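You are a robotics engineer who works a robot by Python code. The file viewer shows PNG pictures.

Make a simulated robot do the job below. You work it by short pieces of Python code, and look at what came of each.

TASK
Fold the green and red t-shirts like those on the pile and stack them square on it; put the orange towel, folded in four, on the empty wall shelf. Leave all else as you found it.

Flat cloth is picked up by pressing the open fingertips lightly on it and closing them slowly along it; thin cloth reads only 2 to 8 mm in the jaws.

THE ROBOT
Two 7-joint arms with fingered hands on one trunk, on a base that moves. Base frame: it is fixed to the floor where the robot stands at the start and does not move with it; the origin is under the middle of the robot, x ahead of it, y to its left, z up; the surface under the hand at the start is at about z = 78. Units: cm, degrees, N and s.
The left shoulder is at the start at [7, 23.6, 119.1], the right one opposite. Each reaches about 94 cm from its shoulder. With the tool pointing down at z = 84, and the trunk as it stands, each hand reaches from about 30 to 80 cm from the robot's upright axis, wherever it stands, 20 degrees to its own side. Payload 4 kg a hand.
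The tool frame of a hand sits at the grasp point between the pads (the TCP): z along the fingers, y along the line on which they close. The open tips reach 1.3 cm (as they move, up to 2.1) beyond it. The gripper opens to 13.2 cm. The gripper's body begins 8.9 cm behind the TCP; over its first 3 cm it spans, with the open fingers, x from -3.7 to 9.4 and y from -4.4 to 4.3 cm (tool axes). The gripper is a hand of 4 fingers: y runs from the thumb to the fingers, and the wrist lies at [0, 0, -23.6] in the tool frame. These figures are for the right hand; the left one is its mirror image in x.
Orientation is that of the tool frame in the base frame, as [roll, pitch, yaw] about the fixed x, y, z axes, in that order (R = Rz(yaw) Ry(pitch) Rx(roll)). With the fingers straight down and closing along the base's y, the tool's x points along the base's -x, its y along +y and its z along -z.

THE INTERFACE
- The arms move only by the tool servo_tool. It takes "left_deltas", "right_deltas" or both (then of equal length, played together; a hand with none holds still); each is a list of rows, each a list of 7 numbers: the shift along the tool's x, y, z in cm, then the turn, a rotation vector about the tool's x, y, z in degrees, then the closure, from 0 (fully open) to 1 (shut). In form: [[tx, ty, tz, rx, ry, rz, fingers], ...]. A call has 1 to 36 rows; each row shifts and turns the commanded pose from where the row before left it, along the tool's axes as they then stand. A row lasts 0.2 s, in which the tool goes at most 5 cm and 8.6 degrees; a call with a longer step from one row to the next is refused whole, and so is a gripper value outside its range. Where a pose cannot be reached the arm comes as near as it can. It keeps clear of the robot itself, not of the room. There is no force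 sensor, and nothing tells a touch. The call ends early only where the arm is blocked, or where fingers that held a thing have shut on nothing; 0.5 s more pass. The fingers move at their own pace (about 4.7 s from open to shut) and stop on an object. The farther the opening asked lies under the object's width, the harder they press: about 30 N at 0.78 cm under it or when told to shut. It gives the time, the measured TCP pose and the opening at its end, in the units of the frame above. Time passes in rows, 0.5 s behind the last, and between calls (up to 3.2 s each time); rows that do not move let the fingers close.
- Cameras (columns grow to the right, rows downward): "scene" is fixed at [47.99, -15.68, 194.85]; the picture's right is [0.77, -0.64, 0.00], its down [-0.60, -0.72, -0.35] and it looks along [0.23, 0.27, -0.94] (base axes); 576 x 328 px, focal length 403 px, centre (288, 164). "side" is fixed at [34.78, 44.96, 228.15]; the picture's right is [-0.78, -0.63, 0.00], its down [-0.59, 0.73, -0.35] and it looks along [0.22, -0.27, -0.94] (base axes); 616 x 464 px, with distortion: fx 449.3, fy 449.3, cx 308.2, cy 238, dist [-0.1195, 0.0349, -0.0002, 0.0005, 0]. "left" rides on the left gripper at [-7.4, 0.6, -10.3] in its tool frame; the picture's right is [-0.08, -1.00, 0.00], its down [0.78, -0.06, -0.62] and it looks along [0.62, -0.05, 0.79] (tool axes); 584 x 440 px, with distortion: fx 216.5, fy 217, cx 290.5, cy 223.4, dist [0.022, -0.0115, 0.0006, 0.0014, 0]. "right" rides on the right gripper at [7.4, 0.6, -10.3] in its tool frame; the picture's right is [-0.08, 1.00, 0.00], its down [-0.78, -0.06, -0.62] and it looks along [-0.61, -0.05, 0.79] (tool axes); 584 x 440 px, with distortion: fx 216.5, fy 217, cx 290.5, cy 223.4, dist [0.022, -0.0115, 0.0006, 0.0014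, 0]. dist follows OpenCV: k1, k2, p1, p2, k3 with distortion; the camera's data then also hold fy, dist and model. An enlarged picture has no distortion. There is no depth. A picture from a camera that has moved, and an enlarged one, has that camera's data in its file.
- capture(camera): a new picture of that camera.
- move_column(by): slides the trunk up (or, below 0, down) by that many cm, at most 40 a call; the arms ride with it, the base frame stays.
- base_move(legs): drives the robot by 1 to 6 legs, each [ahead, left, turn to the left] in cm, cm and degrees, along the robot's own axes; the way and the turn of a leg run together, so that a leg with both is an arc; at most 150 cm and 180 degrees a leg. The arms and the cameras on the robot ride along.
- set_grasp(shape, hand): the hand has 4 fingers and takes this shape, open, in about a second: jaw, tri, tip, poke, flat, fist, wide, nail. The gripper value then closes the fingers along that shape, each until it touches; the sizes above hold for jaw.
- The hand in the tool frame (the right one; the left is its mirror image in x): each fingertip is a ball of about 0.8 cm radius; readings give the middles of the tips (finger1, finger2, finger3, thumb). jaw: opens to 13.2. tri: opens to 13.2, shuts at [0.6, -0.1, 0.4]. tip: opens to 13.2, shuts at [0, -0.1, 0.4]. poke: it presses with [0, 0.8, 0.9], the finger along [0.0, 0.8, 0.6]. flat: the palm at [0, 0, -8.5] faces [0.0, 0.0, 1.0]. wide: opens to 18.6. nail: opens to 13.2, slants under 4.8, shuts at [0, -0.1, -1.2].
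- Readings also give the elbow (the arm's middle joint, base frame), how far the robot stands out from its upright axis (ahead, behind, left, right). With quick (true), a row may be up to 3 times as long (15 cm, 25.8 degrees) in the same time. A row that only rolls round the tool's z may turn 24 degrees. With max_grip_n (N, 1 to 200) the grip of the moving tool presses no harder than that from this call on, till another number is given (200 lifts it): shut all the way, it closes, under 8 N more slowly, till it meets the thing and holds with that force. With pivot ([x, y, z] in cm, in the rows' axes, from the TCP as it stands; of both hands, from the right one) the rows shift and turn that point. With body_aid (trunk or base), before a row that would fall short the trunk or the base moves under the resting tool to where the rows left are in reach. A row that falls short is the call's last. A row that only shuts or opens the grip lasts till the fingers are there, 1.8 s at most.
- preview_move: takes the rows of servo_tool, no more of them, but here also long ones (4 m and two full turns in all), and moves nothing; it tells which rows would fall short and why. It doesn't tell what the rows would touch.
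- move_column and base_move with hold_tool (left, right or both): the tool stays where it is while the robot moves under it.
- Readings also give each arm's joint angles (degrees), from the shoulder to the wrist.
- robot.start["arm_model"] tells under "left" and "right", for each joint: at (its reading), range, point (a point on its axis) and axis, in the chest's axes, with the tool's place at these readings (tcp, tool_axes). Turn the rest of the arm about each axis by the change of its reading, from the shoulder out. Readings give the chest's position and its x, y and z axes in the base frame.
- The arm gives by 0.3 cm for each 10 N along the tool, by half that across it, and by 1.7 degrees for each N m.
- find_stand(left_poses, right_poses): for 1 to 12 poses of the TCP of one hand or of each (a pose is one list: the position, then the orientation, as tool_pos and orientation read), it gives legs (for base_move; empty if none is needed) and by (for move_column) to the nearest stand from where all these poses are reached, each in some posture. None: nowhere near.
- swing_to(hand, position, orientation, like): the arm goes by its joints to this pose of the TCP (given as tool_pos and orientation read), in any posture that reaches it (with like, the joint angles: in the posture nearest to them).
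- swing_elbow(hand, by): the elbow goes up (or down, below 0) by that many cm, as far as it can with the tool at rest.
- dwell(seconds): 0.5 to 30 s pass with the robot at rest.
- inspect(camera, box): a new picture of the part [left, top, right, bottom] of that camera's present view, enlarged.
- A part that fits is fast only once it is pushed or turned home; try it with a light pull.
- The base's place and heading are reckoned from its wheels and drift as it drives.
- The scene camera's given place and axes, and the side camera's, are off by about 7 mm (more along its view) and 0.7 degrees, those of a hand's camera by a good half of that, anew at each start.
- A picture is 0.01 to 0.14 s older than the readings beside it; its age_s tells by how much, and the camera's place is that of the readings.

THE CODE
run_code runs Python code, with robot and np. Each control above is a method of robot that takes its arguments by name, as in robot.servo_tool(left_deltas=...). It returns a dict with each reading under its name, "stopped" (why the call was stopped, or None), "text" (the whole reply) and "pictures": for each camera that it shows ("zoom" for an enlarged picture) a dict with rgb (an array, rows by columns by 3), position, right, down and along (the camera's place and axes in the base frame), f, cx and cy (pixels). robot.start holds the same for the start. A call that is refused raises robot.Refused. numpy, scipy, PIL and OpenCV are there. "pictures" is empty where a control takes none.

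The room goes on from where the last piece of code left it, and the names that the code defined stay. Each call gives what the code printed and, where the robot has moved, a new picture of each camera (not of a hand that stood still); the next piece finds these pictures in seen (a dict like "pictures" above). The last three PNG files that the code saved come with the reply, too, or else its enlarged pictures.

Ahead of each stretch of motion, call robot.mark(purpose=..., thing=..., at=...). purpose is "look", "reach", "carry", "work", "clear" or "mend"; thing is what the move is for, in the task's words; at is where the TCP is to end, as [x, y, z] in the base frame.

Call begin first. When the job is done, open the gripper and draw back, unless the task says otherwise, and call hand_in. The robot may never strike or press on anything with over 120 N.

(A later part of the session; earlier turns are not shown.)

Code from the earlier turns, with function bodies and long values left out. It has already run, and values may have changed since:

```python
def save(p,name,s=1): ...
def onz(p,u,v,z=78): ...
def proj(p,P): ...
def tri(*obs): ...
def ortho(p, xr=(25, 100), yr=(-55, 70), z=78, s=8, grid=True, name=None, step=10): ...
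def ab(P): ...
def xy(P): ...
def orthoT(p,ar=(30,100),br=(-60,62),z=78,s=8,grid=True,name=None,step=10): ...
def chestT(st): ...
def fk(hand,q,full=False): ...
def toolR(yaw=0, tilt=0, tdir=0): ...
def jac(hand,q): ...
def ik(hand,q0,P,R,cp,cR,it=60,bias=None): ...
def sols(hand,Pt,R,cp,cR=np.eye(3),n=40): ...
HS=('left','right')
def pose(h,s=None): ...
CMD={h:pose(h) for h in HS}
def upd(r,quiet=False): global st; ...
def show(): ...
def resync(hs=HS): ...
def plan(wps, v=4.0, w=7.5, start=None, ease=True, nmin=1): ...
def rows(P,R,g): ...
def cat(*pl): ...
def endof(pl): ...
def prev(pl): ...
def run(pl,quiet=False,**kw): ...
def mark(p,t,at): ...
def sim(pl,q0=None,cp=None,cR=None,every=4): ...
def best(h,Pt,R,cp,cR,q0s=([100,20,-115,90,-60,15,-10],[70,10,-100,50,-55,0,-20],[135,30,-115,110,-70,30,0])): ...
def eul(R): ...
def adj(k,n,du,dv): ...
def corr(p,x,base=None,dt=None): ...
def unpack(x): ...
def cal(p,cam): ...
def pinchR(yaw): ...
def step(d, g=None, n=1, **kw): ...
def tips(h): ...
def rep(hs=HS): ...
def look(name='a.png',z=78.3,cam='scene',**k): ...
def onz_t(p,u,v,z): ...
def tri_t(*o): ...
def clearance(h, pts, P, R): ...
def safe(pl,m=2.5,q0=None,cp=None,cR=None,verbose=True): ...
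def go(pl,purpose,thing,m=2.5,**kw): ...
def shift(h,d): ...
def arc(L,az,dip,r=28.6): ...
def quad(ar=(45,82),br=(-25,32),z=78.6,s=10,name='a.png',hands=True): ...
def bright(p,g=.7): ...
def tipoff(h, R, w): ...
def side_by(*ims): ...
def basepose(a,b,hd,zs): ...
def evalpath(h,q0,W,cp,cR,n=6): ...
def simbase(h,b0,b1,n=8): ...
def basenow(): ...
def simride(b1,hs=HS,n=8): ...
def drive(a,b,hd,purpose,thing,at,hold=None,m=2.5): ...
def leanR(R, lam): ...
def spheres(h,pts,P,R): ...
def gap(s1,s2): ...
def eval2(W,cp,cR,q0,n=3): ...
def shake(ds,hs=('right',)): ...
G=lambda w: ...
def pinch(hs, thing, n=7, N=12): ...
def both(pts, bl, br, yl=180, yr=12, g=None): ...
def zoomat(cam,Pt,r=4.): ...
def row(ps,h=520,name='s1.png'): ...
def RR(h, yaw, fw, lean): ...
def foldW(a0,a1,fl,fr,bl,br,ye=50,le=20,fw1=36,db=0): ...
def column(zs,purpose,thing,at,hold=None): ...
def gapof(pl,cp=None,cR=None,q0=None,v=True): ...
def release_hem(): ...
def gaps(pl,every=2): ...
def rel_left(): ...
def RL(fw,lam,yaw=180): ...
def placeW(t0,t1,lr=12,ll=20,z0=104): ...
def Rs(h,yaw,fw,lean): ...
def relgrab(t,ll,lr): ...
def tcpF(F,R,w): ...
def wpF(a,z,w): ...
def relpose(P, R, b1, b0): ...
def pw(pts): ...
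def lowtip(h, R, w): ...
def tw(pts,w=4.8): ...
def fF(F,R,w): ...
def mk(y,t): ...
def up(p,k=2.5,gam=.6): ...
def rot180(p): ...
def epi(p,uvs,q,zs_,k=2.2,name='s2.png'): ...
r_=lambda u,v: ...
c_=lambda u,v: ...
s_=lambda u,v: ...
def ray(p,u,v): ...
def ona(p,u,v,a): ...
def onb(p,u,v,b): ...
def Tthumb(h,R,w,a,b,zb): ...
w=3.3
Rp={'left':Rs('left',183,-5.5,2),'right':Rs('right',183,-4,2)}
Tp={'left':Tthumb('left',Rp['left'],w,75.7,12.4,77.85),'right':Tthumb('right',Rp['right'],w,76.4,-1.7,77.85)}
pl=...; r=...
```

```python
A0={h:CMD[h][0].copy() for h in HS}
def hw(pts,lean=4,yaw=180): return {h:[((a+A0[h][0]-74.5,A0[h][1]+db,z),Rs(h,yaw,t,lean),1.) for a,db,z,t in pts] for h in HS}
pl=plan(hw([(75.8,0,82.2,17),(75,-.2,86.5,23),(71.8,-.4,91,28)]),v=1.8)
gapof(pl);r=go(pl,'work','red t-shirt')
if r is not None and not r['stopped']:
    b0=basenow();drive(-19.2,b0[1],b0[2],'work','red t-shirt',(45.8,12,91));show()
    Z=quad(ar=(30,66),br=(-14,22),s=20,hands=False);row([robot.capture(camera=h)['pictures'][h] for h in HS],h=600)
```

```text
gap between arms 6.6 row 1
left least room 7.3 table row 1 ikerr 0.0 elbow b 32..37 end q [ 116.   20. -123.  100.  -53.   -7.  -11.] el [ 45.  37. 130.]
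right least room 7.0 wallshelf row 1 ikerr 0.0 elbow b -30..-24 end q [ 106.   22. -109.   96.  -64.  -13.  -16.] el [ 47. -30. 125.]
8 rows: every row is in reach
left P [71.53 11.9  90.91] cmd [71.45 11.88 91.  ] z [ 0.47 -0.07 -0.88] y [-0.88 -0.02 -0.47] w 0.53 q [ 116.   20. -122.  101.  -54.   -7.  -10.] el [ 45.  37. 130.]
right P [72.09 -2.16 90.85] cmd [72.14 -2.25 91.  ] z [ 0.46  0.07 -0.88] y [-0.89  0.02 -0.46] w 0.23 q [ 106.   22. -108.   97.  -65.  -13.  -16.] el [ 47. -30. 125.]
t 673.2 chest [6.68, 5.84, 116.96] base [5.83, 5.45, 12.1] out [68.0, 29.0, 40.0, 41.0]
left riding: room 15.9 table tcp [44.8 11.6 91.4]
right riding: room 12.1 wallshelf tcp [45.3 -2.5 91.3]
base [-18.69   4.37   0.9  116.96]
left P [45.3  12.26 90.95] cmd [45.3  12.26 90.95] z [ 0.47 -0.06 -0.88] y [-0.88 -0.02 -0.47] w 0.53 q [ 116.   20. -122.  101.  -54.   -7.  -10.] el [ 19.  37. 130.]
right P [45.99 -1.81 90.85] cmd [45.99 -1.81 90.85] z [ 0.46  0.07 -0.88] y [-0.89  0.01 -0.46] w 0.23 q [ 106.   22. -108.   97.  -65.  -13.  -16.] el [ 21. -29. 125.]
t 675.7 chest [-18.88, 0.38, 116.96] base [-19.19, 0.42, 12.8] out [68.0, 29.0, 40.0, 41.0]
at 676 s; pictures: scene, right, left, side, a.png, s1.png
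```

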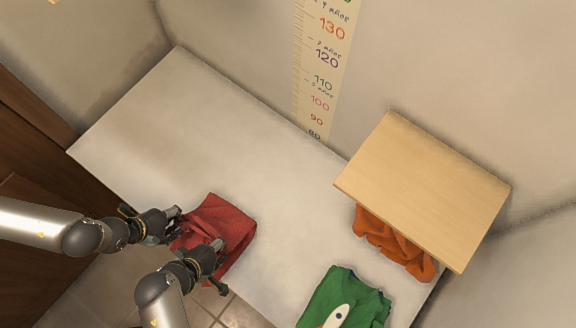

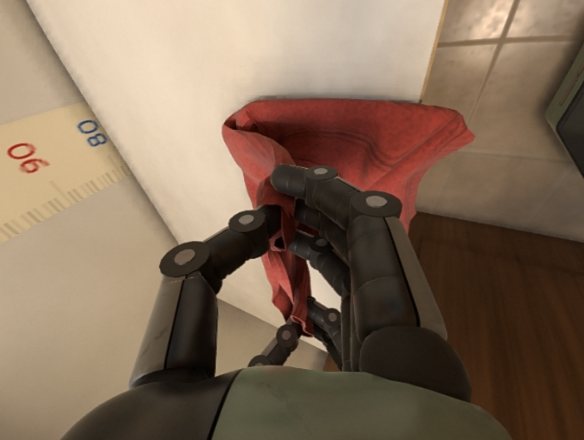

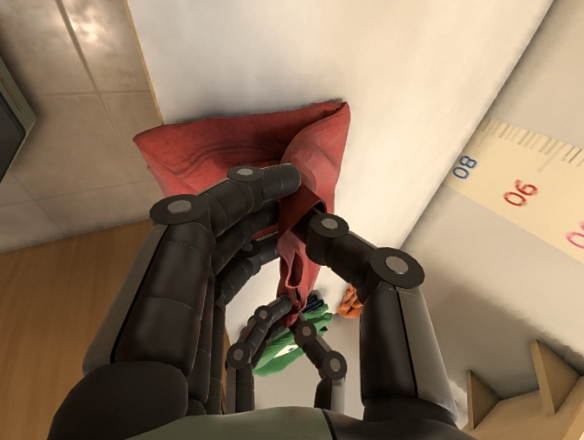

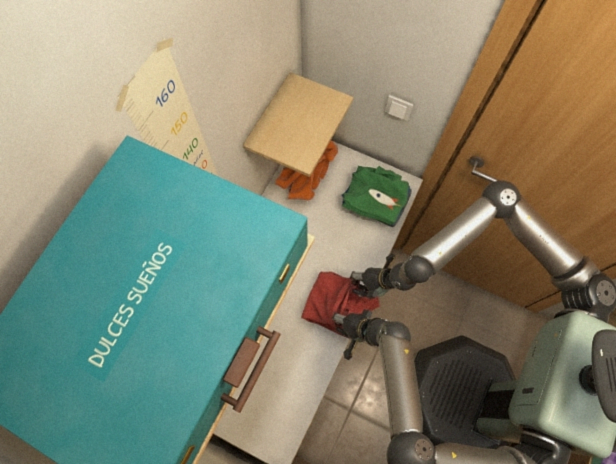

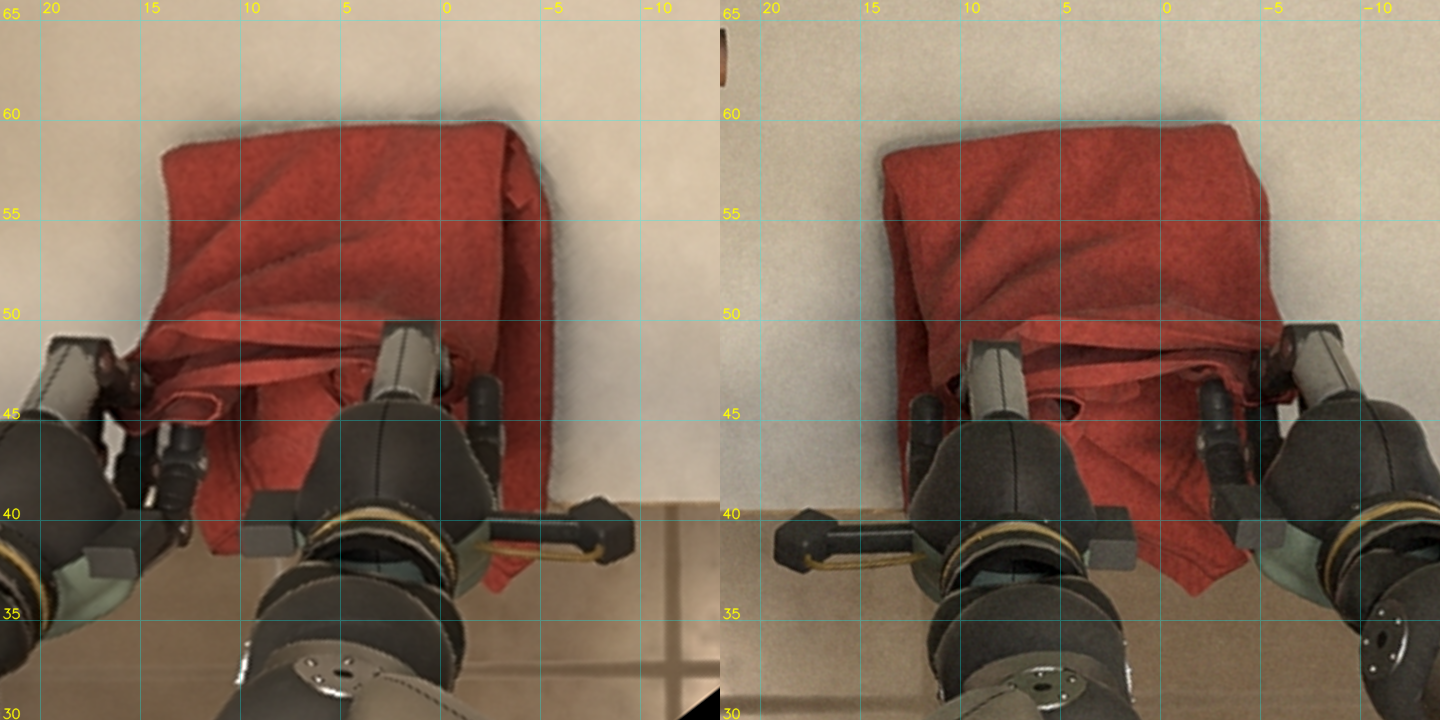

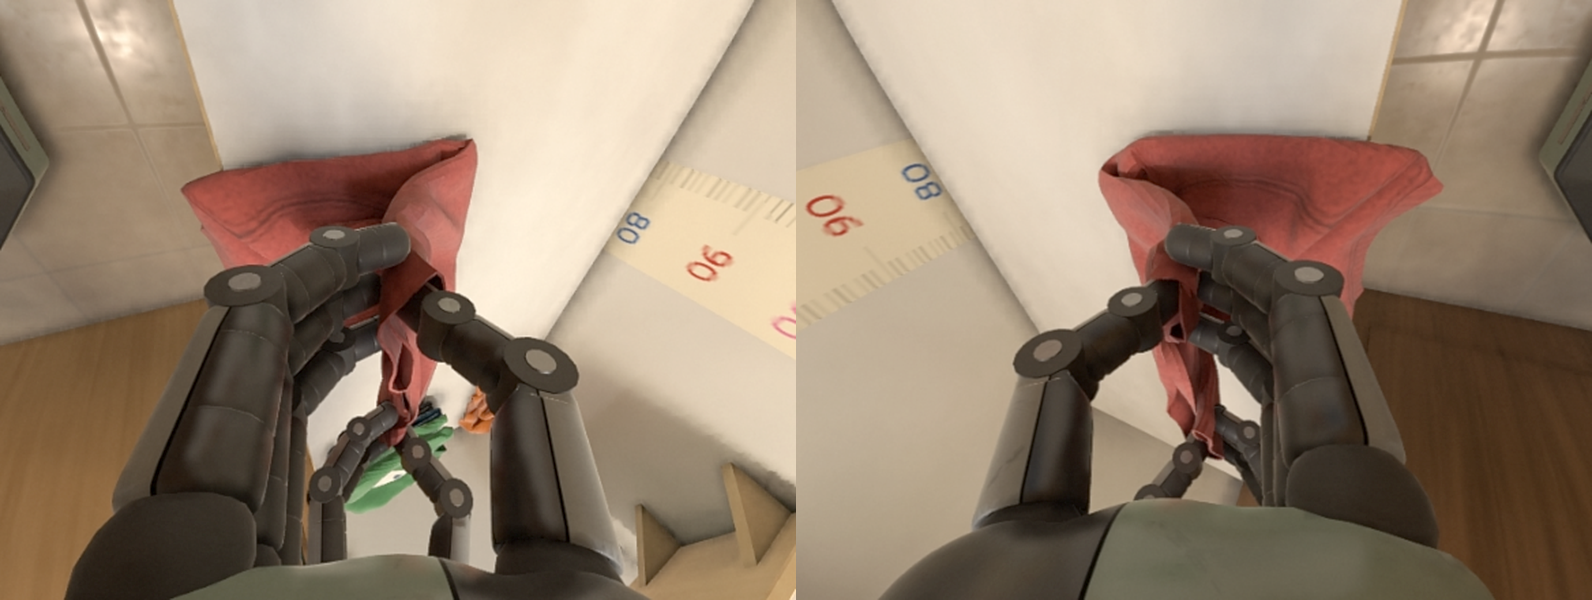

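```python
import inspect as _ins, linecache
show()
S={c:robot.capture(camera=c)['pictures'][c] for c in ('scene','side','left','right')}
row([S['scene'],S['side']],h=560,name='s1.png')
row([S['left'],S['right']],h=600,name='s2.png')
Z=quad((30,85),(-25,30),z=79,s=12,hands=False)
```

```text
left P [45.3  12.26 90.95] cmd [45.3  12.26 90.95] z [ 0.47 -0.06 -0.88] y [-0.88 -0.02 -0.47] w 0.53 q [ 116.   20. -122.  101.  -54.   -7.  -10.] el [ 19.  37. 130.]
right P [45.99 -1.81 90.85] cmd [45.99 -1.81 90.85] z [ 0.46  0.07 -0.88] y [-0.89  0.01 -0.46] w 0.23 q [ 106.   22. -108.   97.  -65.  -13.  -16.] el [ 21. -29. 125.]
t 675.7 chest [-18.88, 0.38, 116.96] base [-19.19, 0.42, 12.8] out [68.0, 29.0, 40.0, 41.0]
at 676 s; pictures: s1.png, s2.png, a.png
```

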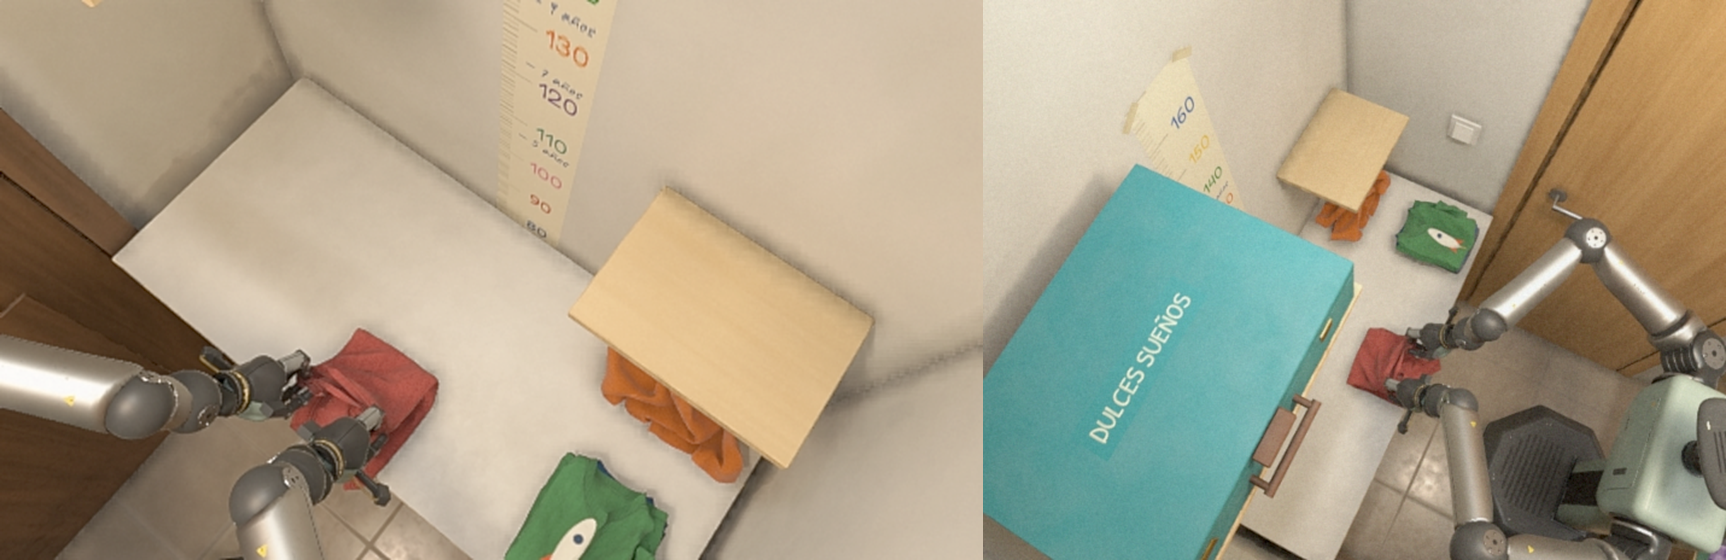

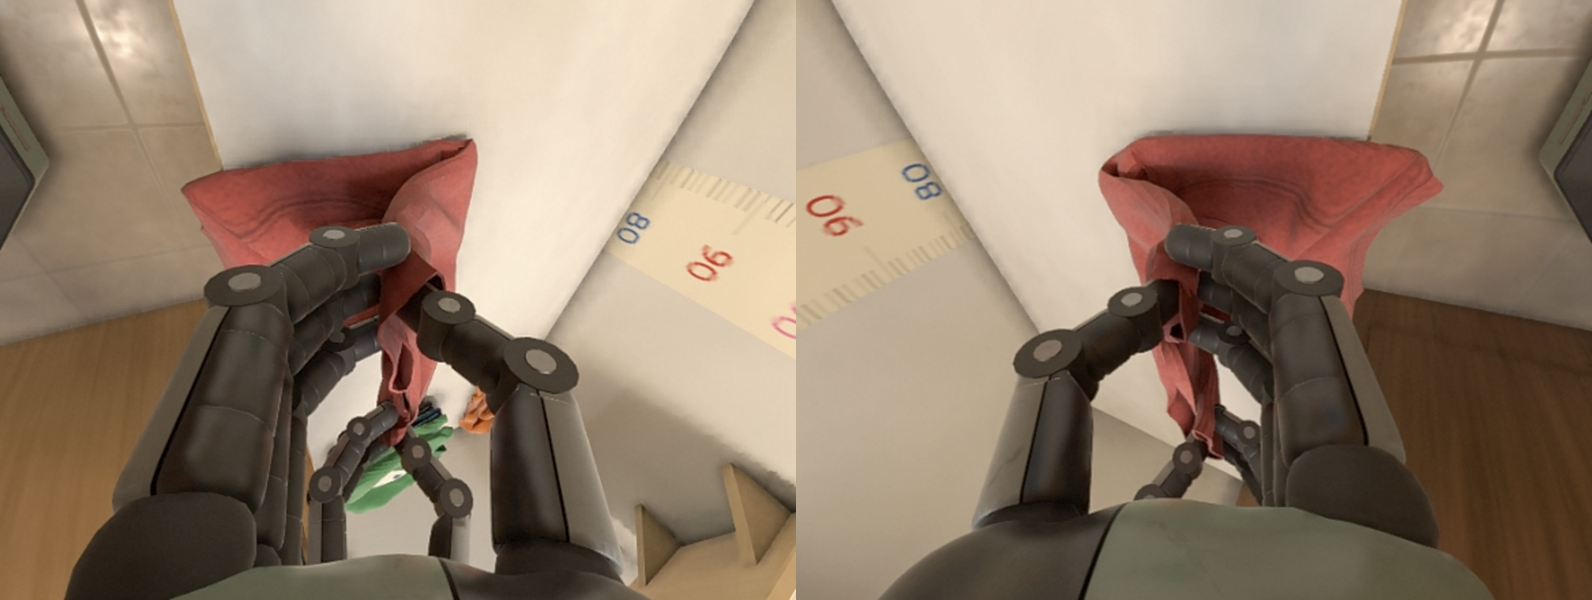

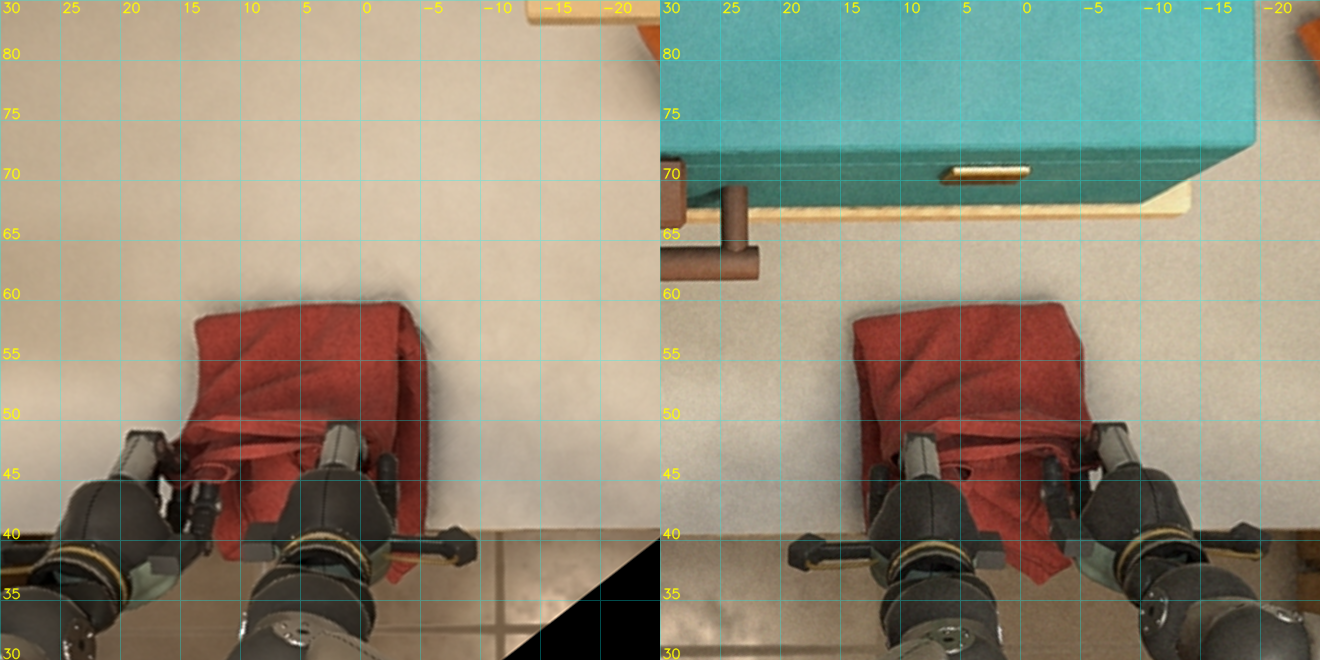

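```python
cells={}
for i in range(0,260):
    L=linecache.getlines('code%d'%i)
    if L: cells[i]=''.join(L)
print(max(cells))
ks=[i for i in cells if 'relgrab' in cells[i] or 'wpF' in cells[i] or 'pw(' in cells[i]]
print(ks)
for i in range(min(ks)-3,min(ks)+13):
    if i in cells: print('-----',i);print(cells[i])
```

```text
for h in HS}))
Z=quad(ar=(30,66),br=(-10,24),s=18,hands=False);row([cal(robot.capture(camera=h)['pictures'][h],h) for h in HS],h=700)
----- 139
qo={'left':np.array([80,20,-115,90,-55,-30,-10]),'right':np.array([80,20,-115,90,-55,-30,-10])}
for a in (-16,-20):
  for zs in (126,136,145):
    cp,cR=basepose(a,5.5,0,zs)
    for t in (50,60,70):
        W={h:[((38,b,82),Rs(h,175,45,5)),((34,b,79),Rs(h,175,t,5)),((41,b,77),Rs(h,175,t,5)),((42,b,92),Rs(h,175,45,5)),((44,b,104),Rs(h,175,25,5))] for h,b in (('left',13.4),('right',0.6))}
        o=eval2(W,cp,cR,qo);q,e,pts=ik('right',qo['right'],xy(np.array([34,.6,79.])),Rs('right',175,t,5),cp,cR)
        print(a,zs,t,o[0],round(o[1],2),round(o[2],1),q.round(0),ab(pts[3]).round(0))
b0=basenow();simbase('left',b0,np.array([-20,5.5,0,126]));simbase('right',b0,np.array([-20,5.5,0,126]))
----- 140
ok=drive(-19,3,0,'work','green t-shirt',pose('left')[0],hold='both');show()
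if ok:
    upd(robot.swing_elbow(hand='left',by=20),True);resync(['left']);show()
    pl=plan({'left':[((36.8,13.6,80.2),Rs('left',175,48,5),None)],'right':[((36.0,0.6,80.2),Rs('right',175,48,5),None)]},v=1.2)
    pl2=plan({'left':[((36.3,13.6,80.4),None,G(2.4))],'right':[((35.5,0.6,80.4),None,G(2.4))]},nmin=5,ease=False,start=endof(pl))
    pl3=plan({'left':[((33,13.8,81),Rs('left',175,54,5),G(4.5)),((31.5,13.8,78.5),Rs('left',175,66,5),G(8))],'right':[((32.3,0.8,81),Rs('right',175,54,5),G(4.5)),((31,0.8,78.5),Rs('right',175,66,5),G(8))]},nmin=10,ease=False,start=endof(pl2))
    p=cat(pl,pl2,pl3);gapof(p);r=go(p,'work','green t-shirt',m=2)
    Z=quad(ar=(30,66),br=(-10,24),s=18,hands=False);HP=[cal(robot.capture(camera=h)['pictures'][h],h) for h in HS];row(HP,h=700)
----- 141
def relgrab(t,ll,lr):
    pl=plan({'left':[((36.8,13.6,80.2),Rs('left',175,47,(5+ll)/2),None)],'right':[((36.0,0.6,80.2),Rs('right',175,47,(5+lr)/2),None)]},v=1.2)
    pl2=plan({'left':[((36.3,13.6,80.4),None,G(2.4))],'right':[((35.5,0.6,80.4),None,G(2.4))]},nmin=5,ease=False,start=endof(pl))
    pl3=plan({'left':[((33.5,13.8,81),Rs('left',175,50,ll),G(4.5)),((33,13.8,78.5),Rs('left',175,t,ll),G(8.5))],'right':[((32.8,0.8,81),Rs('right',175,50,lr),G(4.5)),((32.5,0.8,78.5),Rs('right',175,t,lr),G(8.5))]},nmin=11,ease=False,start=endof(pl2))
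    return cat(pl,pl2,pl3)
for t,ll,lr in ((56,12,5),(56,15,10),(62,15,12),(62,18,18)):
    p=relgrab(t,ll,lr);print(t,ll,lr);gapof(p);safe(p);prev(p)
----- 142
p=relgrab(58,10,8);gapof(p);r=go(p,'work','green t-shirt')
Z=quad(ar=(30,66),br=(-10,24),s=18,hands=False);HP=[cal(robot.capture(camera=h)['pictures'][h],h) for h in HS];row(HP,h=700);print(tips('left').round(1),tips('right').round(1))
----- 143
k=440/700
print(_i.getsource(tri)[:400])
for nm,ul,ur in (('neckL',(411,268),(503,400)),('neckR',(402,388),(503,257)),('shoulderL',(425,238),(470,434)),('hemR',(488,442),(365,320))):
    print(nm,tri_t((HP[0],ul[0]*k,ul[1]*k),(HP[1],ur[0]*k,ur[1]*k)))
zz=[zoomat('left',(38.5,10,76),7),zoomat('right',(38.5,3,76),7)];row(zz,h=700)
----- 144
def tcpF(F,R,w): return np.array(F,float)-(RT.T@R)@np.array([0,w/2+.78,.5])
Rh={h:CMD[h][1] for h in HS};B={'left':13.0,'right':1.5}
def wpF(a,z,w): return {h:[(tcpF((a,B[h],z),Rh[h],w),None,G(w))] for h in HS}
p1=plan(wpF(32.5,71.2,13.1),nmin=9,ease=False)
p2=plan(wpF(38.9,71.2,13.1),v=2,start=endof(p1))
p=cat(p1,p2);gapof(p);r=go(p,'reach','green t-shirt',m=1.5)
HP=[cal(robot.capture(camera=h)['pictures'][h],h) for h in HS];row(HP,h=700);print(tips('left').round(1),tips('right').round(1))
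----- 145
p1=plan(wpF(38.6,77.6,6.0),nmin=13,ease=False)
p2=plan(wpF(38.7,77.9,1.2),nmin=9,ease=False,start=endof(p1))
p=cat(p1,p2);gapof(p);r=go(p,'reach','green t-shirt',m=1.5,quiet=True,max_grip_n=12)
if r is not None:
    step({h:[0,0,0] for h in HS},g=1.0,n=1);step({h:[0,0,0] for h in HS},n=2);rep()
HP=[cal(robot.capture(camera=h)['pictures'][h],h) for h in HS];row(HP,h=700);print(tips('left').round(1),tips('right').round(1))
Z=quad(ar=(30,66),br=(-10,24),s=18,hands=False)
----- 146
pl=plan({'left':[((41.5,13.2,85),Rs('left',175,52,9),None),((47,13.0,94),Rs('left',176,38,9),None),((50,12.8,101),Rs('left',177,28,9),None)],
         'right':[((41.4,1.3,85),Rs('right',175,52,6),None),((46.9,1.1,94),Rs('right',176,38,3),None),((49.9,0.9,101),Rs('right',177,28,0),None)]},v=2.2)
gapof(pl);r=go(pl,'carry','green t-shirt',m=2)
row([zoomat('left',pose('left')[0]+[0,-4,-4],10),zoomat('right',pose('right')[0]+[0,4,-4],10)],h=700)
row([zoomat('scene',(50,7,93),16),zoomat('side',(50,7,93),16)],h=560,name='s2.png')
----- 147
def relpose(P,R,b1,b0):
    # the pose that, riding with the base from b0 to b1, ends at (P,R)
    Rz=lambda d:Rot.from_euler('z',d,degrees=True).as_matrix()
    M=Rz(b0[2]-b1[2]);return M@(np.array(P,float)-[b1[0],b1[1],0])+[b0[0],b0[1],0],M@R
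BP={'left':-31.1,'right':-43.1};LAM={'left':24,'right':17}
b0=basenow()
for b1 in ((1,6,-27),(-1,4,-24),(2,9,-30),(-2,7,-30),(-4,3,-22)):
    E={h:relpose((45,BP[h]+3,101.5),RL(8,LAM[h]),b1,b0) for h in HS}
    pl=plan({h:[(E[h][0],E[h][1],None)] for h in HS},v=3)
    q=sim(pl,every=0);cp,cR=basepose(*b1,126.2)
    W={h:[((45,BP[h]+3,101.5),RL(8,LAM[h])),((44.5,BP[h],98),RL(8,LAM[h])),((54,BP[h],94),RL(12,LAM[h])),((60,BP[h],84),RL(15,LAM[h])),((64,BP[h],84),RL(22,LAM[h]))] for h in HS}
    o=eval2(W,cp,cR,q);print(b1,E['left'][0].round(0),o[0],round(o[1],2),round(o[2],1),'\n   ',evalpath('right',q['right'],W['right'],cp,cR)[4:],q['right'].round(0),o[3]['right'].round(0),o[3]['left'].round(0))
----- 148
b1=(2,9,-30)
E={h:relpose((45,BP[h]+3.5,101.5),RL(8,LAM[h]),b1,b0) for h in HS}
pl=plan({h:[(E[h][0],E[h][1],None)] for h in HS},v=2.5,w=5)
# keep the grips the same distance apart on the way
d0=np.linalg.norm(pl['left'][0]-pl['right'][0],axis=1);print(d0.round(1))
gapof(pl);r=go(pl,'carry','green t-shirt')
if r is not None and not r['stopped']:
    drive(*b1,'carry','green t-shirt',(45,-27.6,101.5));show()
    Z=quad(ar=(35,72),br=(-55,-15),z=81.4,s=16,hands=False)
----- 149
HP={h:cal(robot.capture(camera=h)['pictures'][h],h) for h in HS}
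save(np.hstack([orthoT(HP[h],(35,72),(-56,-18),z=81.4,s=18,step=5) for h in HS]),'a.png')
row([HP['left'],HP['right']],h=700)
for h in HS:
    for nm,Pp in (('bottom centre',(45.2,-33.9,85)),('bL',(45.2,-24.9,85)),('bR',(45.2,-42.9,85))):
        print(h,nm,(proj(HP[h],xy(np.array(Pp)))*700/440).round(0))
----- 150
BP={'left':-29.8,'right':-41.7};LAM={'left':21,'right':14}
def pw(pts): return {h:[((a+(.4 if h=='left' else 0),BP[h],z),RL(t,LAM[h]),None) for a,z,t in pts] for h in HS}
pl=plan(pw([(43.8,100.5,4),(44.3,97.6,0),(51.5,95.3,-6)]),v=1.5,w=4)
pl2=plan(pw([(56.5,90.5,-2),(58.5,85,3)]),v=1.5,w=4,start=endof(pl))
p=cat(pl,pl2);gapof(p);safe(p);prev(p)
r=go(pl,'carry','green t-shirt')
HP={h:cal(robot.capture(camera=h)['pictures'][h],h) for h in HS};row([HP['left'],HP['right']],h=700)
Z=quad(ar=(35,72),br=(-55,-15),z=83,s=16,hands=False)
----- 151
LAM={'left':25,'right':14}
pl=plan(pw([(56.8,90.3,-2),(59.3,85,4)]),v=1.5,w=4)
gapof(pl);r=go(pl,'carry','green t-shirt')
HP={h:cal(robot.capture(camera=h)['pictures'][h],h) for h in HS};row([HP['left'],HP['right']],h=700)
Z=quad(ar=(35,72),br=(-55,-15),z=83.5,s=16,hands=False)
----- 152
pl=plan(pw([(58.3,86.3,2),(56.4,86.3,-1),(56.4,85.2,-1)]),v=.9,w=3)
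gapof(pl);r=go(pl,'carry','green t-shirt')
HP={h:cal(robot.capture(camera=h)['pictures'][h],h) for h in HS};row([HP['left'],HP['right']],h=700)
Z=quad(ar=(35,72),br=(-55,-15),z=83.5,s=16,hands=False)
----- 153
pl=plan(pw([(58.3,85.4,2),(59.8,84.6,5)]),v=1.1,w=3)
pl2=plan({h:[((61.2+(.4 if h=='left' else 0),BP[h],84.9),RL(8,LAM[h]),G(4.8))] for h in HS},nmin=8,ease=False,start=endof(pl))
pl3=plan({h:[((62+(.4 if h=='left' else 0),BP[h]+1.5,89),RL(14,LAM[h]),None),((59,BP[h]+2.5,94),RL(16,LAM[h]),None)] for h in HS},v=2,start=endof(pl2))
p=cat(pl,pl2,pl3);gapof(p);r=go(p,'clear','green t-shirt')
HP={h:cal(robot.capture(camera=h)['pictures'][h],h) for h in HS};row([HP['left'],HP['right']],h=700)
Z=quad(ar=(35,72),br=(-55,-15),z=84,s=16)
at 676 s; pictures: none, as the robot has not moved
```

```python
pl=plan({'left':[((42.4,12.0,85.8),Rs('left',179,38,5),None),((41.0,11.8,81.5),Rs('left',178,46,6),None)],
         'right':[((42.9,-2.05,85.8),Rs('right',179,38,5),None),((41.3,-2.25,81.5),Rs('right',178,46,6),None)]},v=1.6,w=4)
gapof(pl);r=go(pl,'work','red t-shirt',m=2)
Z=quad(ar=(30,66),br=(-12,22),s=18,hands=False);HP=[cal(robot.capture(camera=h)['pictures'][h],h) for h in HS];row(HP,h=700);print(tips('left').round(1),tips('right').round(1))
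```

```text
gap between arms 6.6 row 1
left least room 6.0 table row 8 ikerr 0.0 elbow b 37..38 end q [ 104.   20. -132.  114.  -38.  -47.  -10.] el [ 21.  38. 123.]
right least room 5.9 table row 8 ikerr 0.0 elbow b -31..-30 end q [  95.   23. -118.  112.  -54.  -51.   -6.] el [ 22. -30. 118.]
8 rows: every row is in reach
left P [40.97 11.73 81.52] cmd [41.  11.8 81.5] z [ 0.71 -0.12 -0.69] y [-0.7  -0.02 -0.72] w 0.53 q [  99.   24. -125.  114.  -43.  -49.  -14.] el [ 20.  40. 121.]
right P [41.28 -2.24 81.46] cmd [41.3  -2.25 81.5 ] z [ 0.72  0.07 -0.69] y [-0.69  0.06 -0.72] w 0.23 q [  94.   24. -118.  113.  -54.  -52.   -7.] el [ 21. -30. 118.]
t 677.8 chest [-18.91, 0.34, 117.04] base [-19.19, 0.43, 12.8] out [62.0, 29.0, 43.0, 42.0]
[[41.  14.  80.8]
 [40.5 11.7 80.4]
 [40.6  9.4 81.2]
 [41.6 11.7 81.9]] [[41.3 -4.4 80.9]
 [40.9 -2.1 80.2]
 [41.2  0.1 81.2]
 [41.9 -2.2 81.9]]
at 679 s; pictures: scene, right, left, side, a.png, s1.png
```

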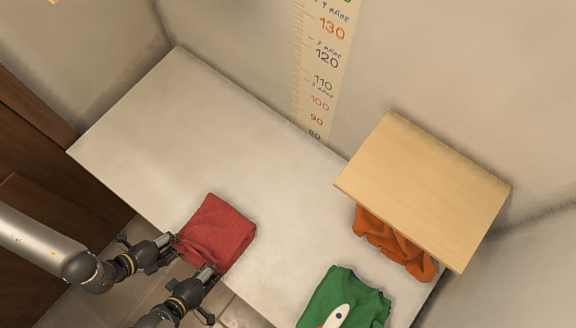

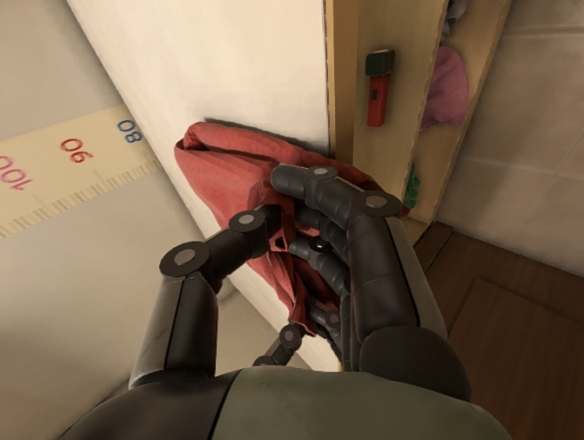

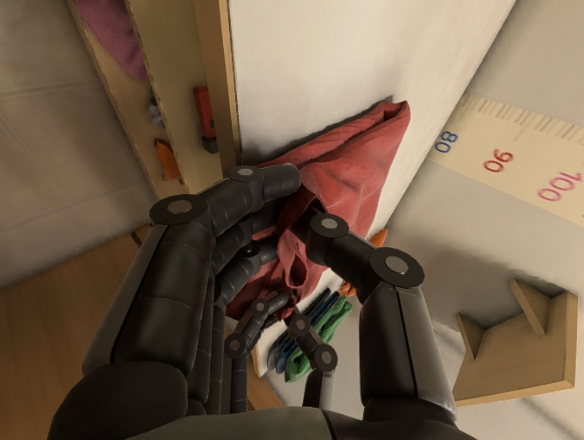

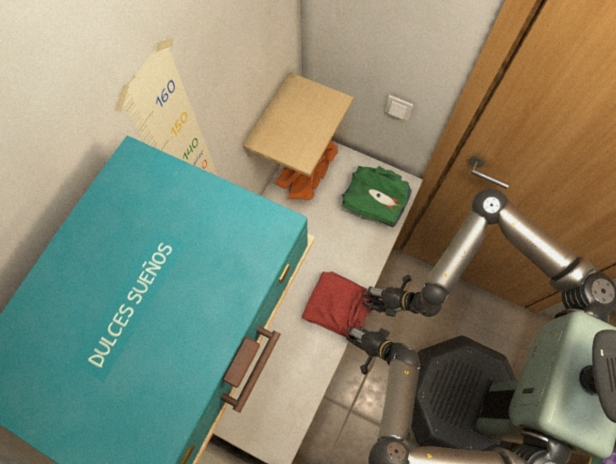

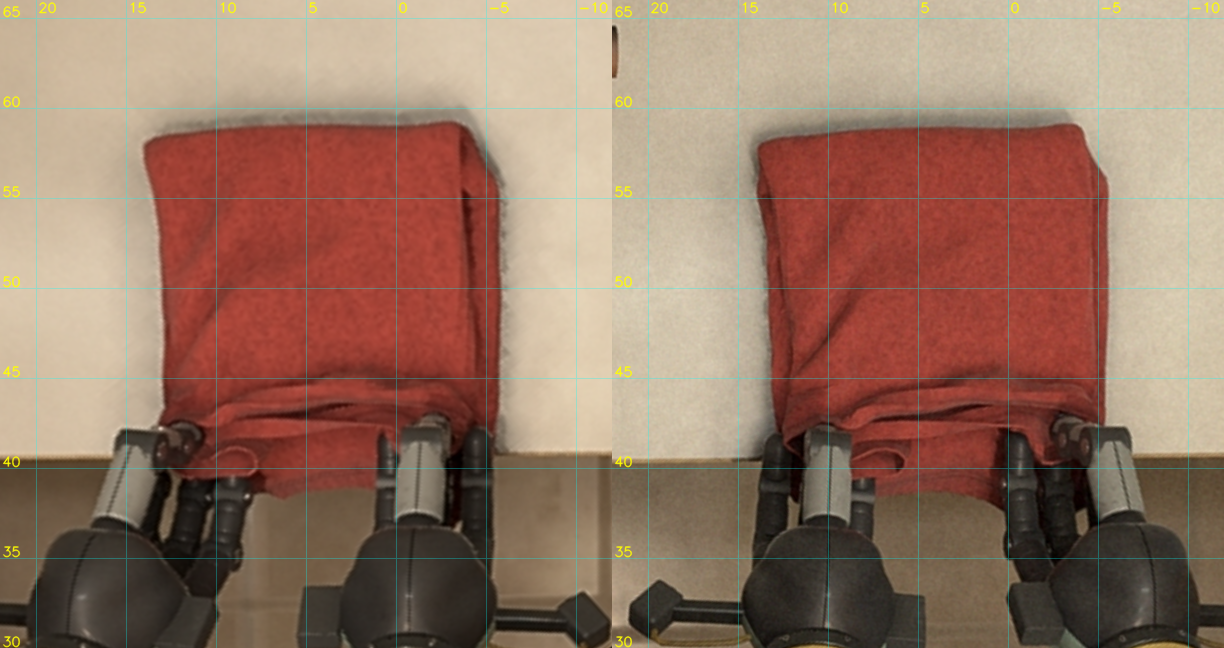

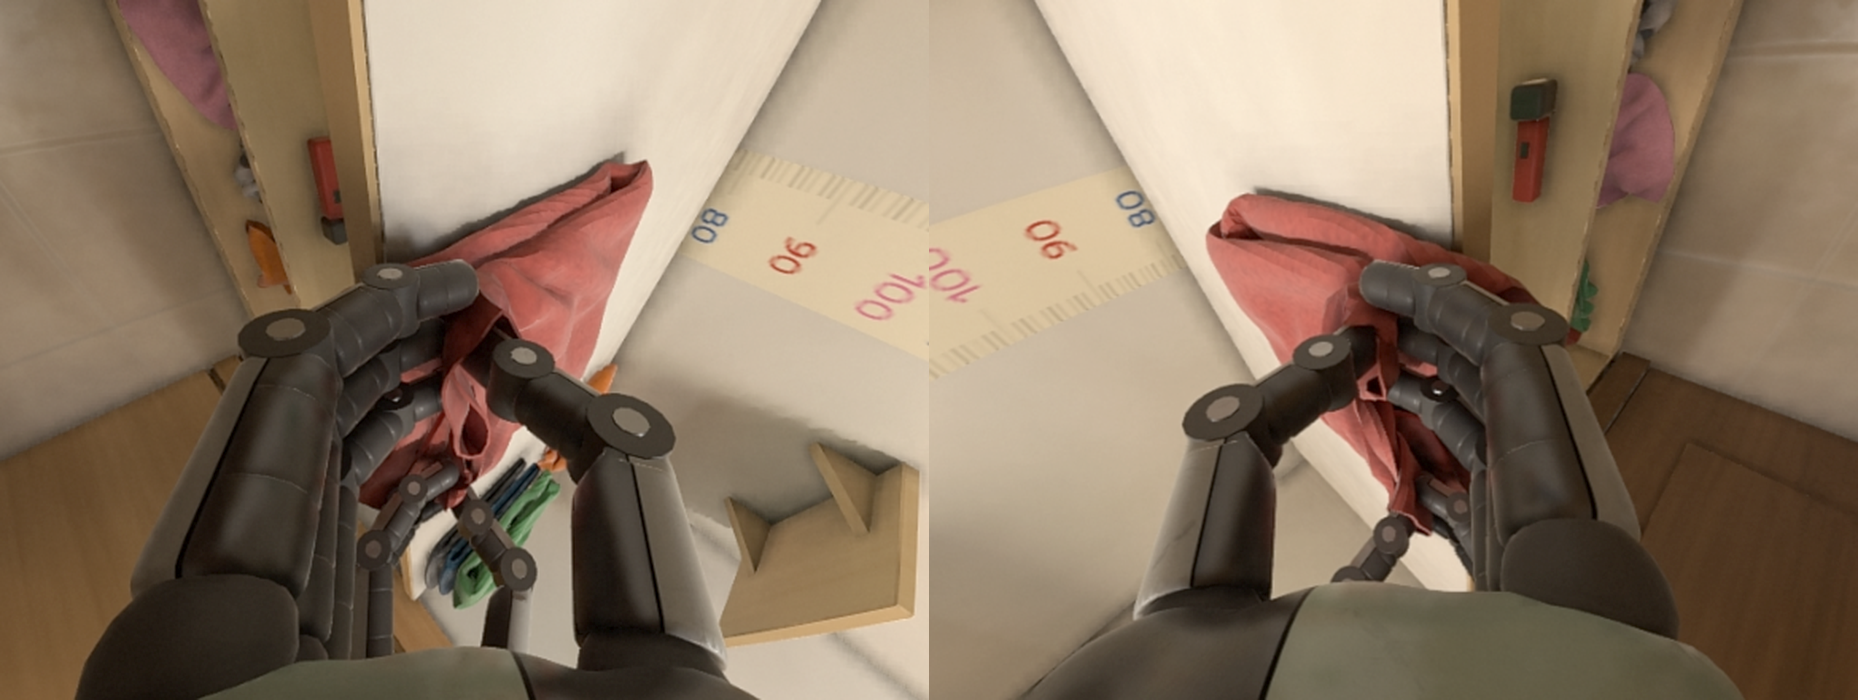

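```python
zs=[zoomat('scene',(43,4,81),11),zoomat('side',(43,4,81),11)];row(zs,h=800,name='s1.png')
zz=[zoomat('left',(42,6,81),8),zoomat('right',(42,3,81),8)];row(zz,h=800,name='s2.png')
```

```text
at 679 s; pictures: none, as the robot has not moved
```

```python
print([p['rgb'].shape for p in zs+zz])
row(zs,h=600,name='s1.png');row(zz,h=600,name='s2.png')
```

```text
[(328, 576, 3), (462, 616, 3), (443, 584, 3), (443, 584, 3)]
at 679 s; pictures: s1.png, s2.png
```

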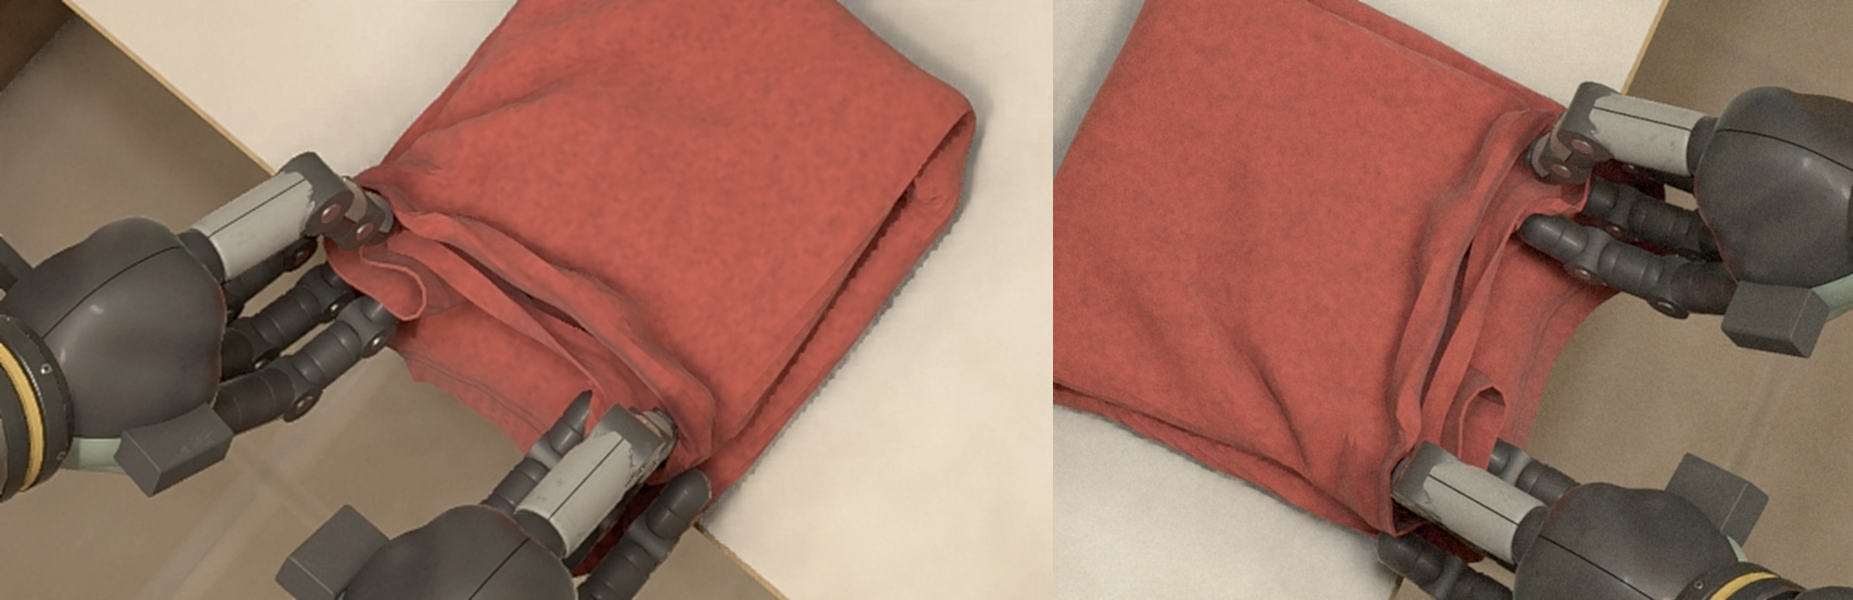

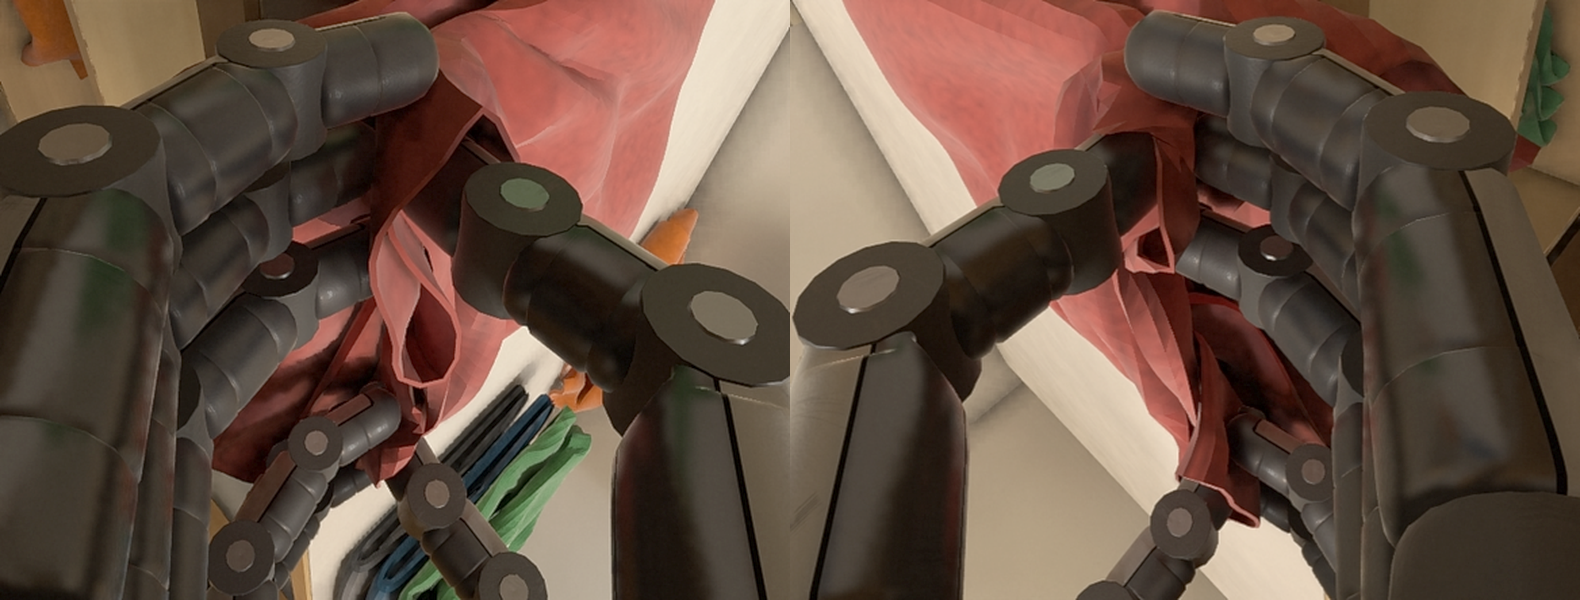

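```python
p1=plan({'left':[((40.3,11.75,81.2),None,None)],'right':[((40.5,-2.25,81.2),None,None)]},nmin=2,ease=False)
p2=plan({'left':[((39.2,11.75,81.3),None,G(2.3))],'right':[((39.4,-2.25,81.3),None,G(2.3))]},nmin=5,ease=False,start=endof(p1))
Rh={'left':Rs('left',175,58,10),'right':Rs('right',175,58,8)};B={'left':11.4,'right':-1.7}
p3=plan({'left':[((35.5,11.7,81.7),Rs('left',176,50,8),G(4.5)),(tcpF((32.3,B['left'],75.5),Rh['left'],9.),Rh['left'],G(9.))],
         'right':[((35.2,-2.1,81.7),Rs('right',176,50,7),G(4.5)),(tcpF((32.0,B['right'],75.5),Rh['right'],9.),Rh['right'],G(9.))]},nmin=12,ease=False,start=endof(p2))
p=cat(p1,p2,p3);gapof(p);r=go(p,'work','red t-shirt',m=2)
Z=quad(ar=(30,66),br=(-12,22),s=18,hands=False);HP=[cal(robot.capture(camera=h)['pictures'][h],h) for h in HS];row(HP,h=700);print(tips('left').round(1),tips('right').round(1))
```

```text
gap between arms 6.0 row 19
left least room 6.0 table row 1 ikerr 0.0 elbow b 39..42 end q [  94.   27. -147.  124.   28.  -70.  -67.] el [ 20.  42. 117.]
right least room 5.9 table row 1 ikerr 0.0 elbow b -30..-12 end q [ 100.   -9. -142.  119.  -84.  -62.   64.] el [ 22. -12. 120.]
19 rows: every row is in reach
left P [34.77 11.7  80.27] cmd [34.72 11.69 80.21] z [ 0.83 -0.22 -0.52] y [-0.54 -0.03 -0.84] w 8.72 q [  94.   26. -147.  125.   27.  -70.  -66.] el [ 20.  42. 117.]
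right P [34.37 -2.28 80.27] cmd [34.34 -2.31 80.22] z [ 0.85  0.04 -0.52] y [-0.52  0.11 -0.84] w 8.69 q [ 100.  -10. -142.  119.  -85.  -62.   66.] el [ 22. -11. 120.]
t 683.5 chest [-18.98, 0.4, 117.04] base [-19.19, 0.42, 12.8] out [58.0, 29.0, 45.0, 30.0]
[[32.9 13.6 75.2]
 [32.4 11.4 75.5]
 [31.9  9.2 75.9]
 [38.1 11.8 84.7]] [[31.9 -4.  75.3]
 [32.  -1.7 75.5]
 [32.1  0.6 75.8]
 [37.5 -2.8 84.6]]
at 684 s; pictures: scene, right, left, side, a.png, s1.png
```

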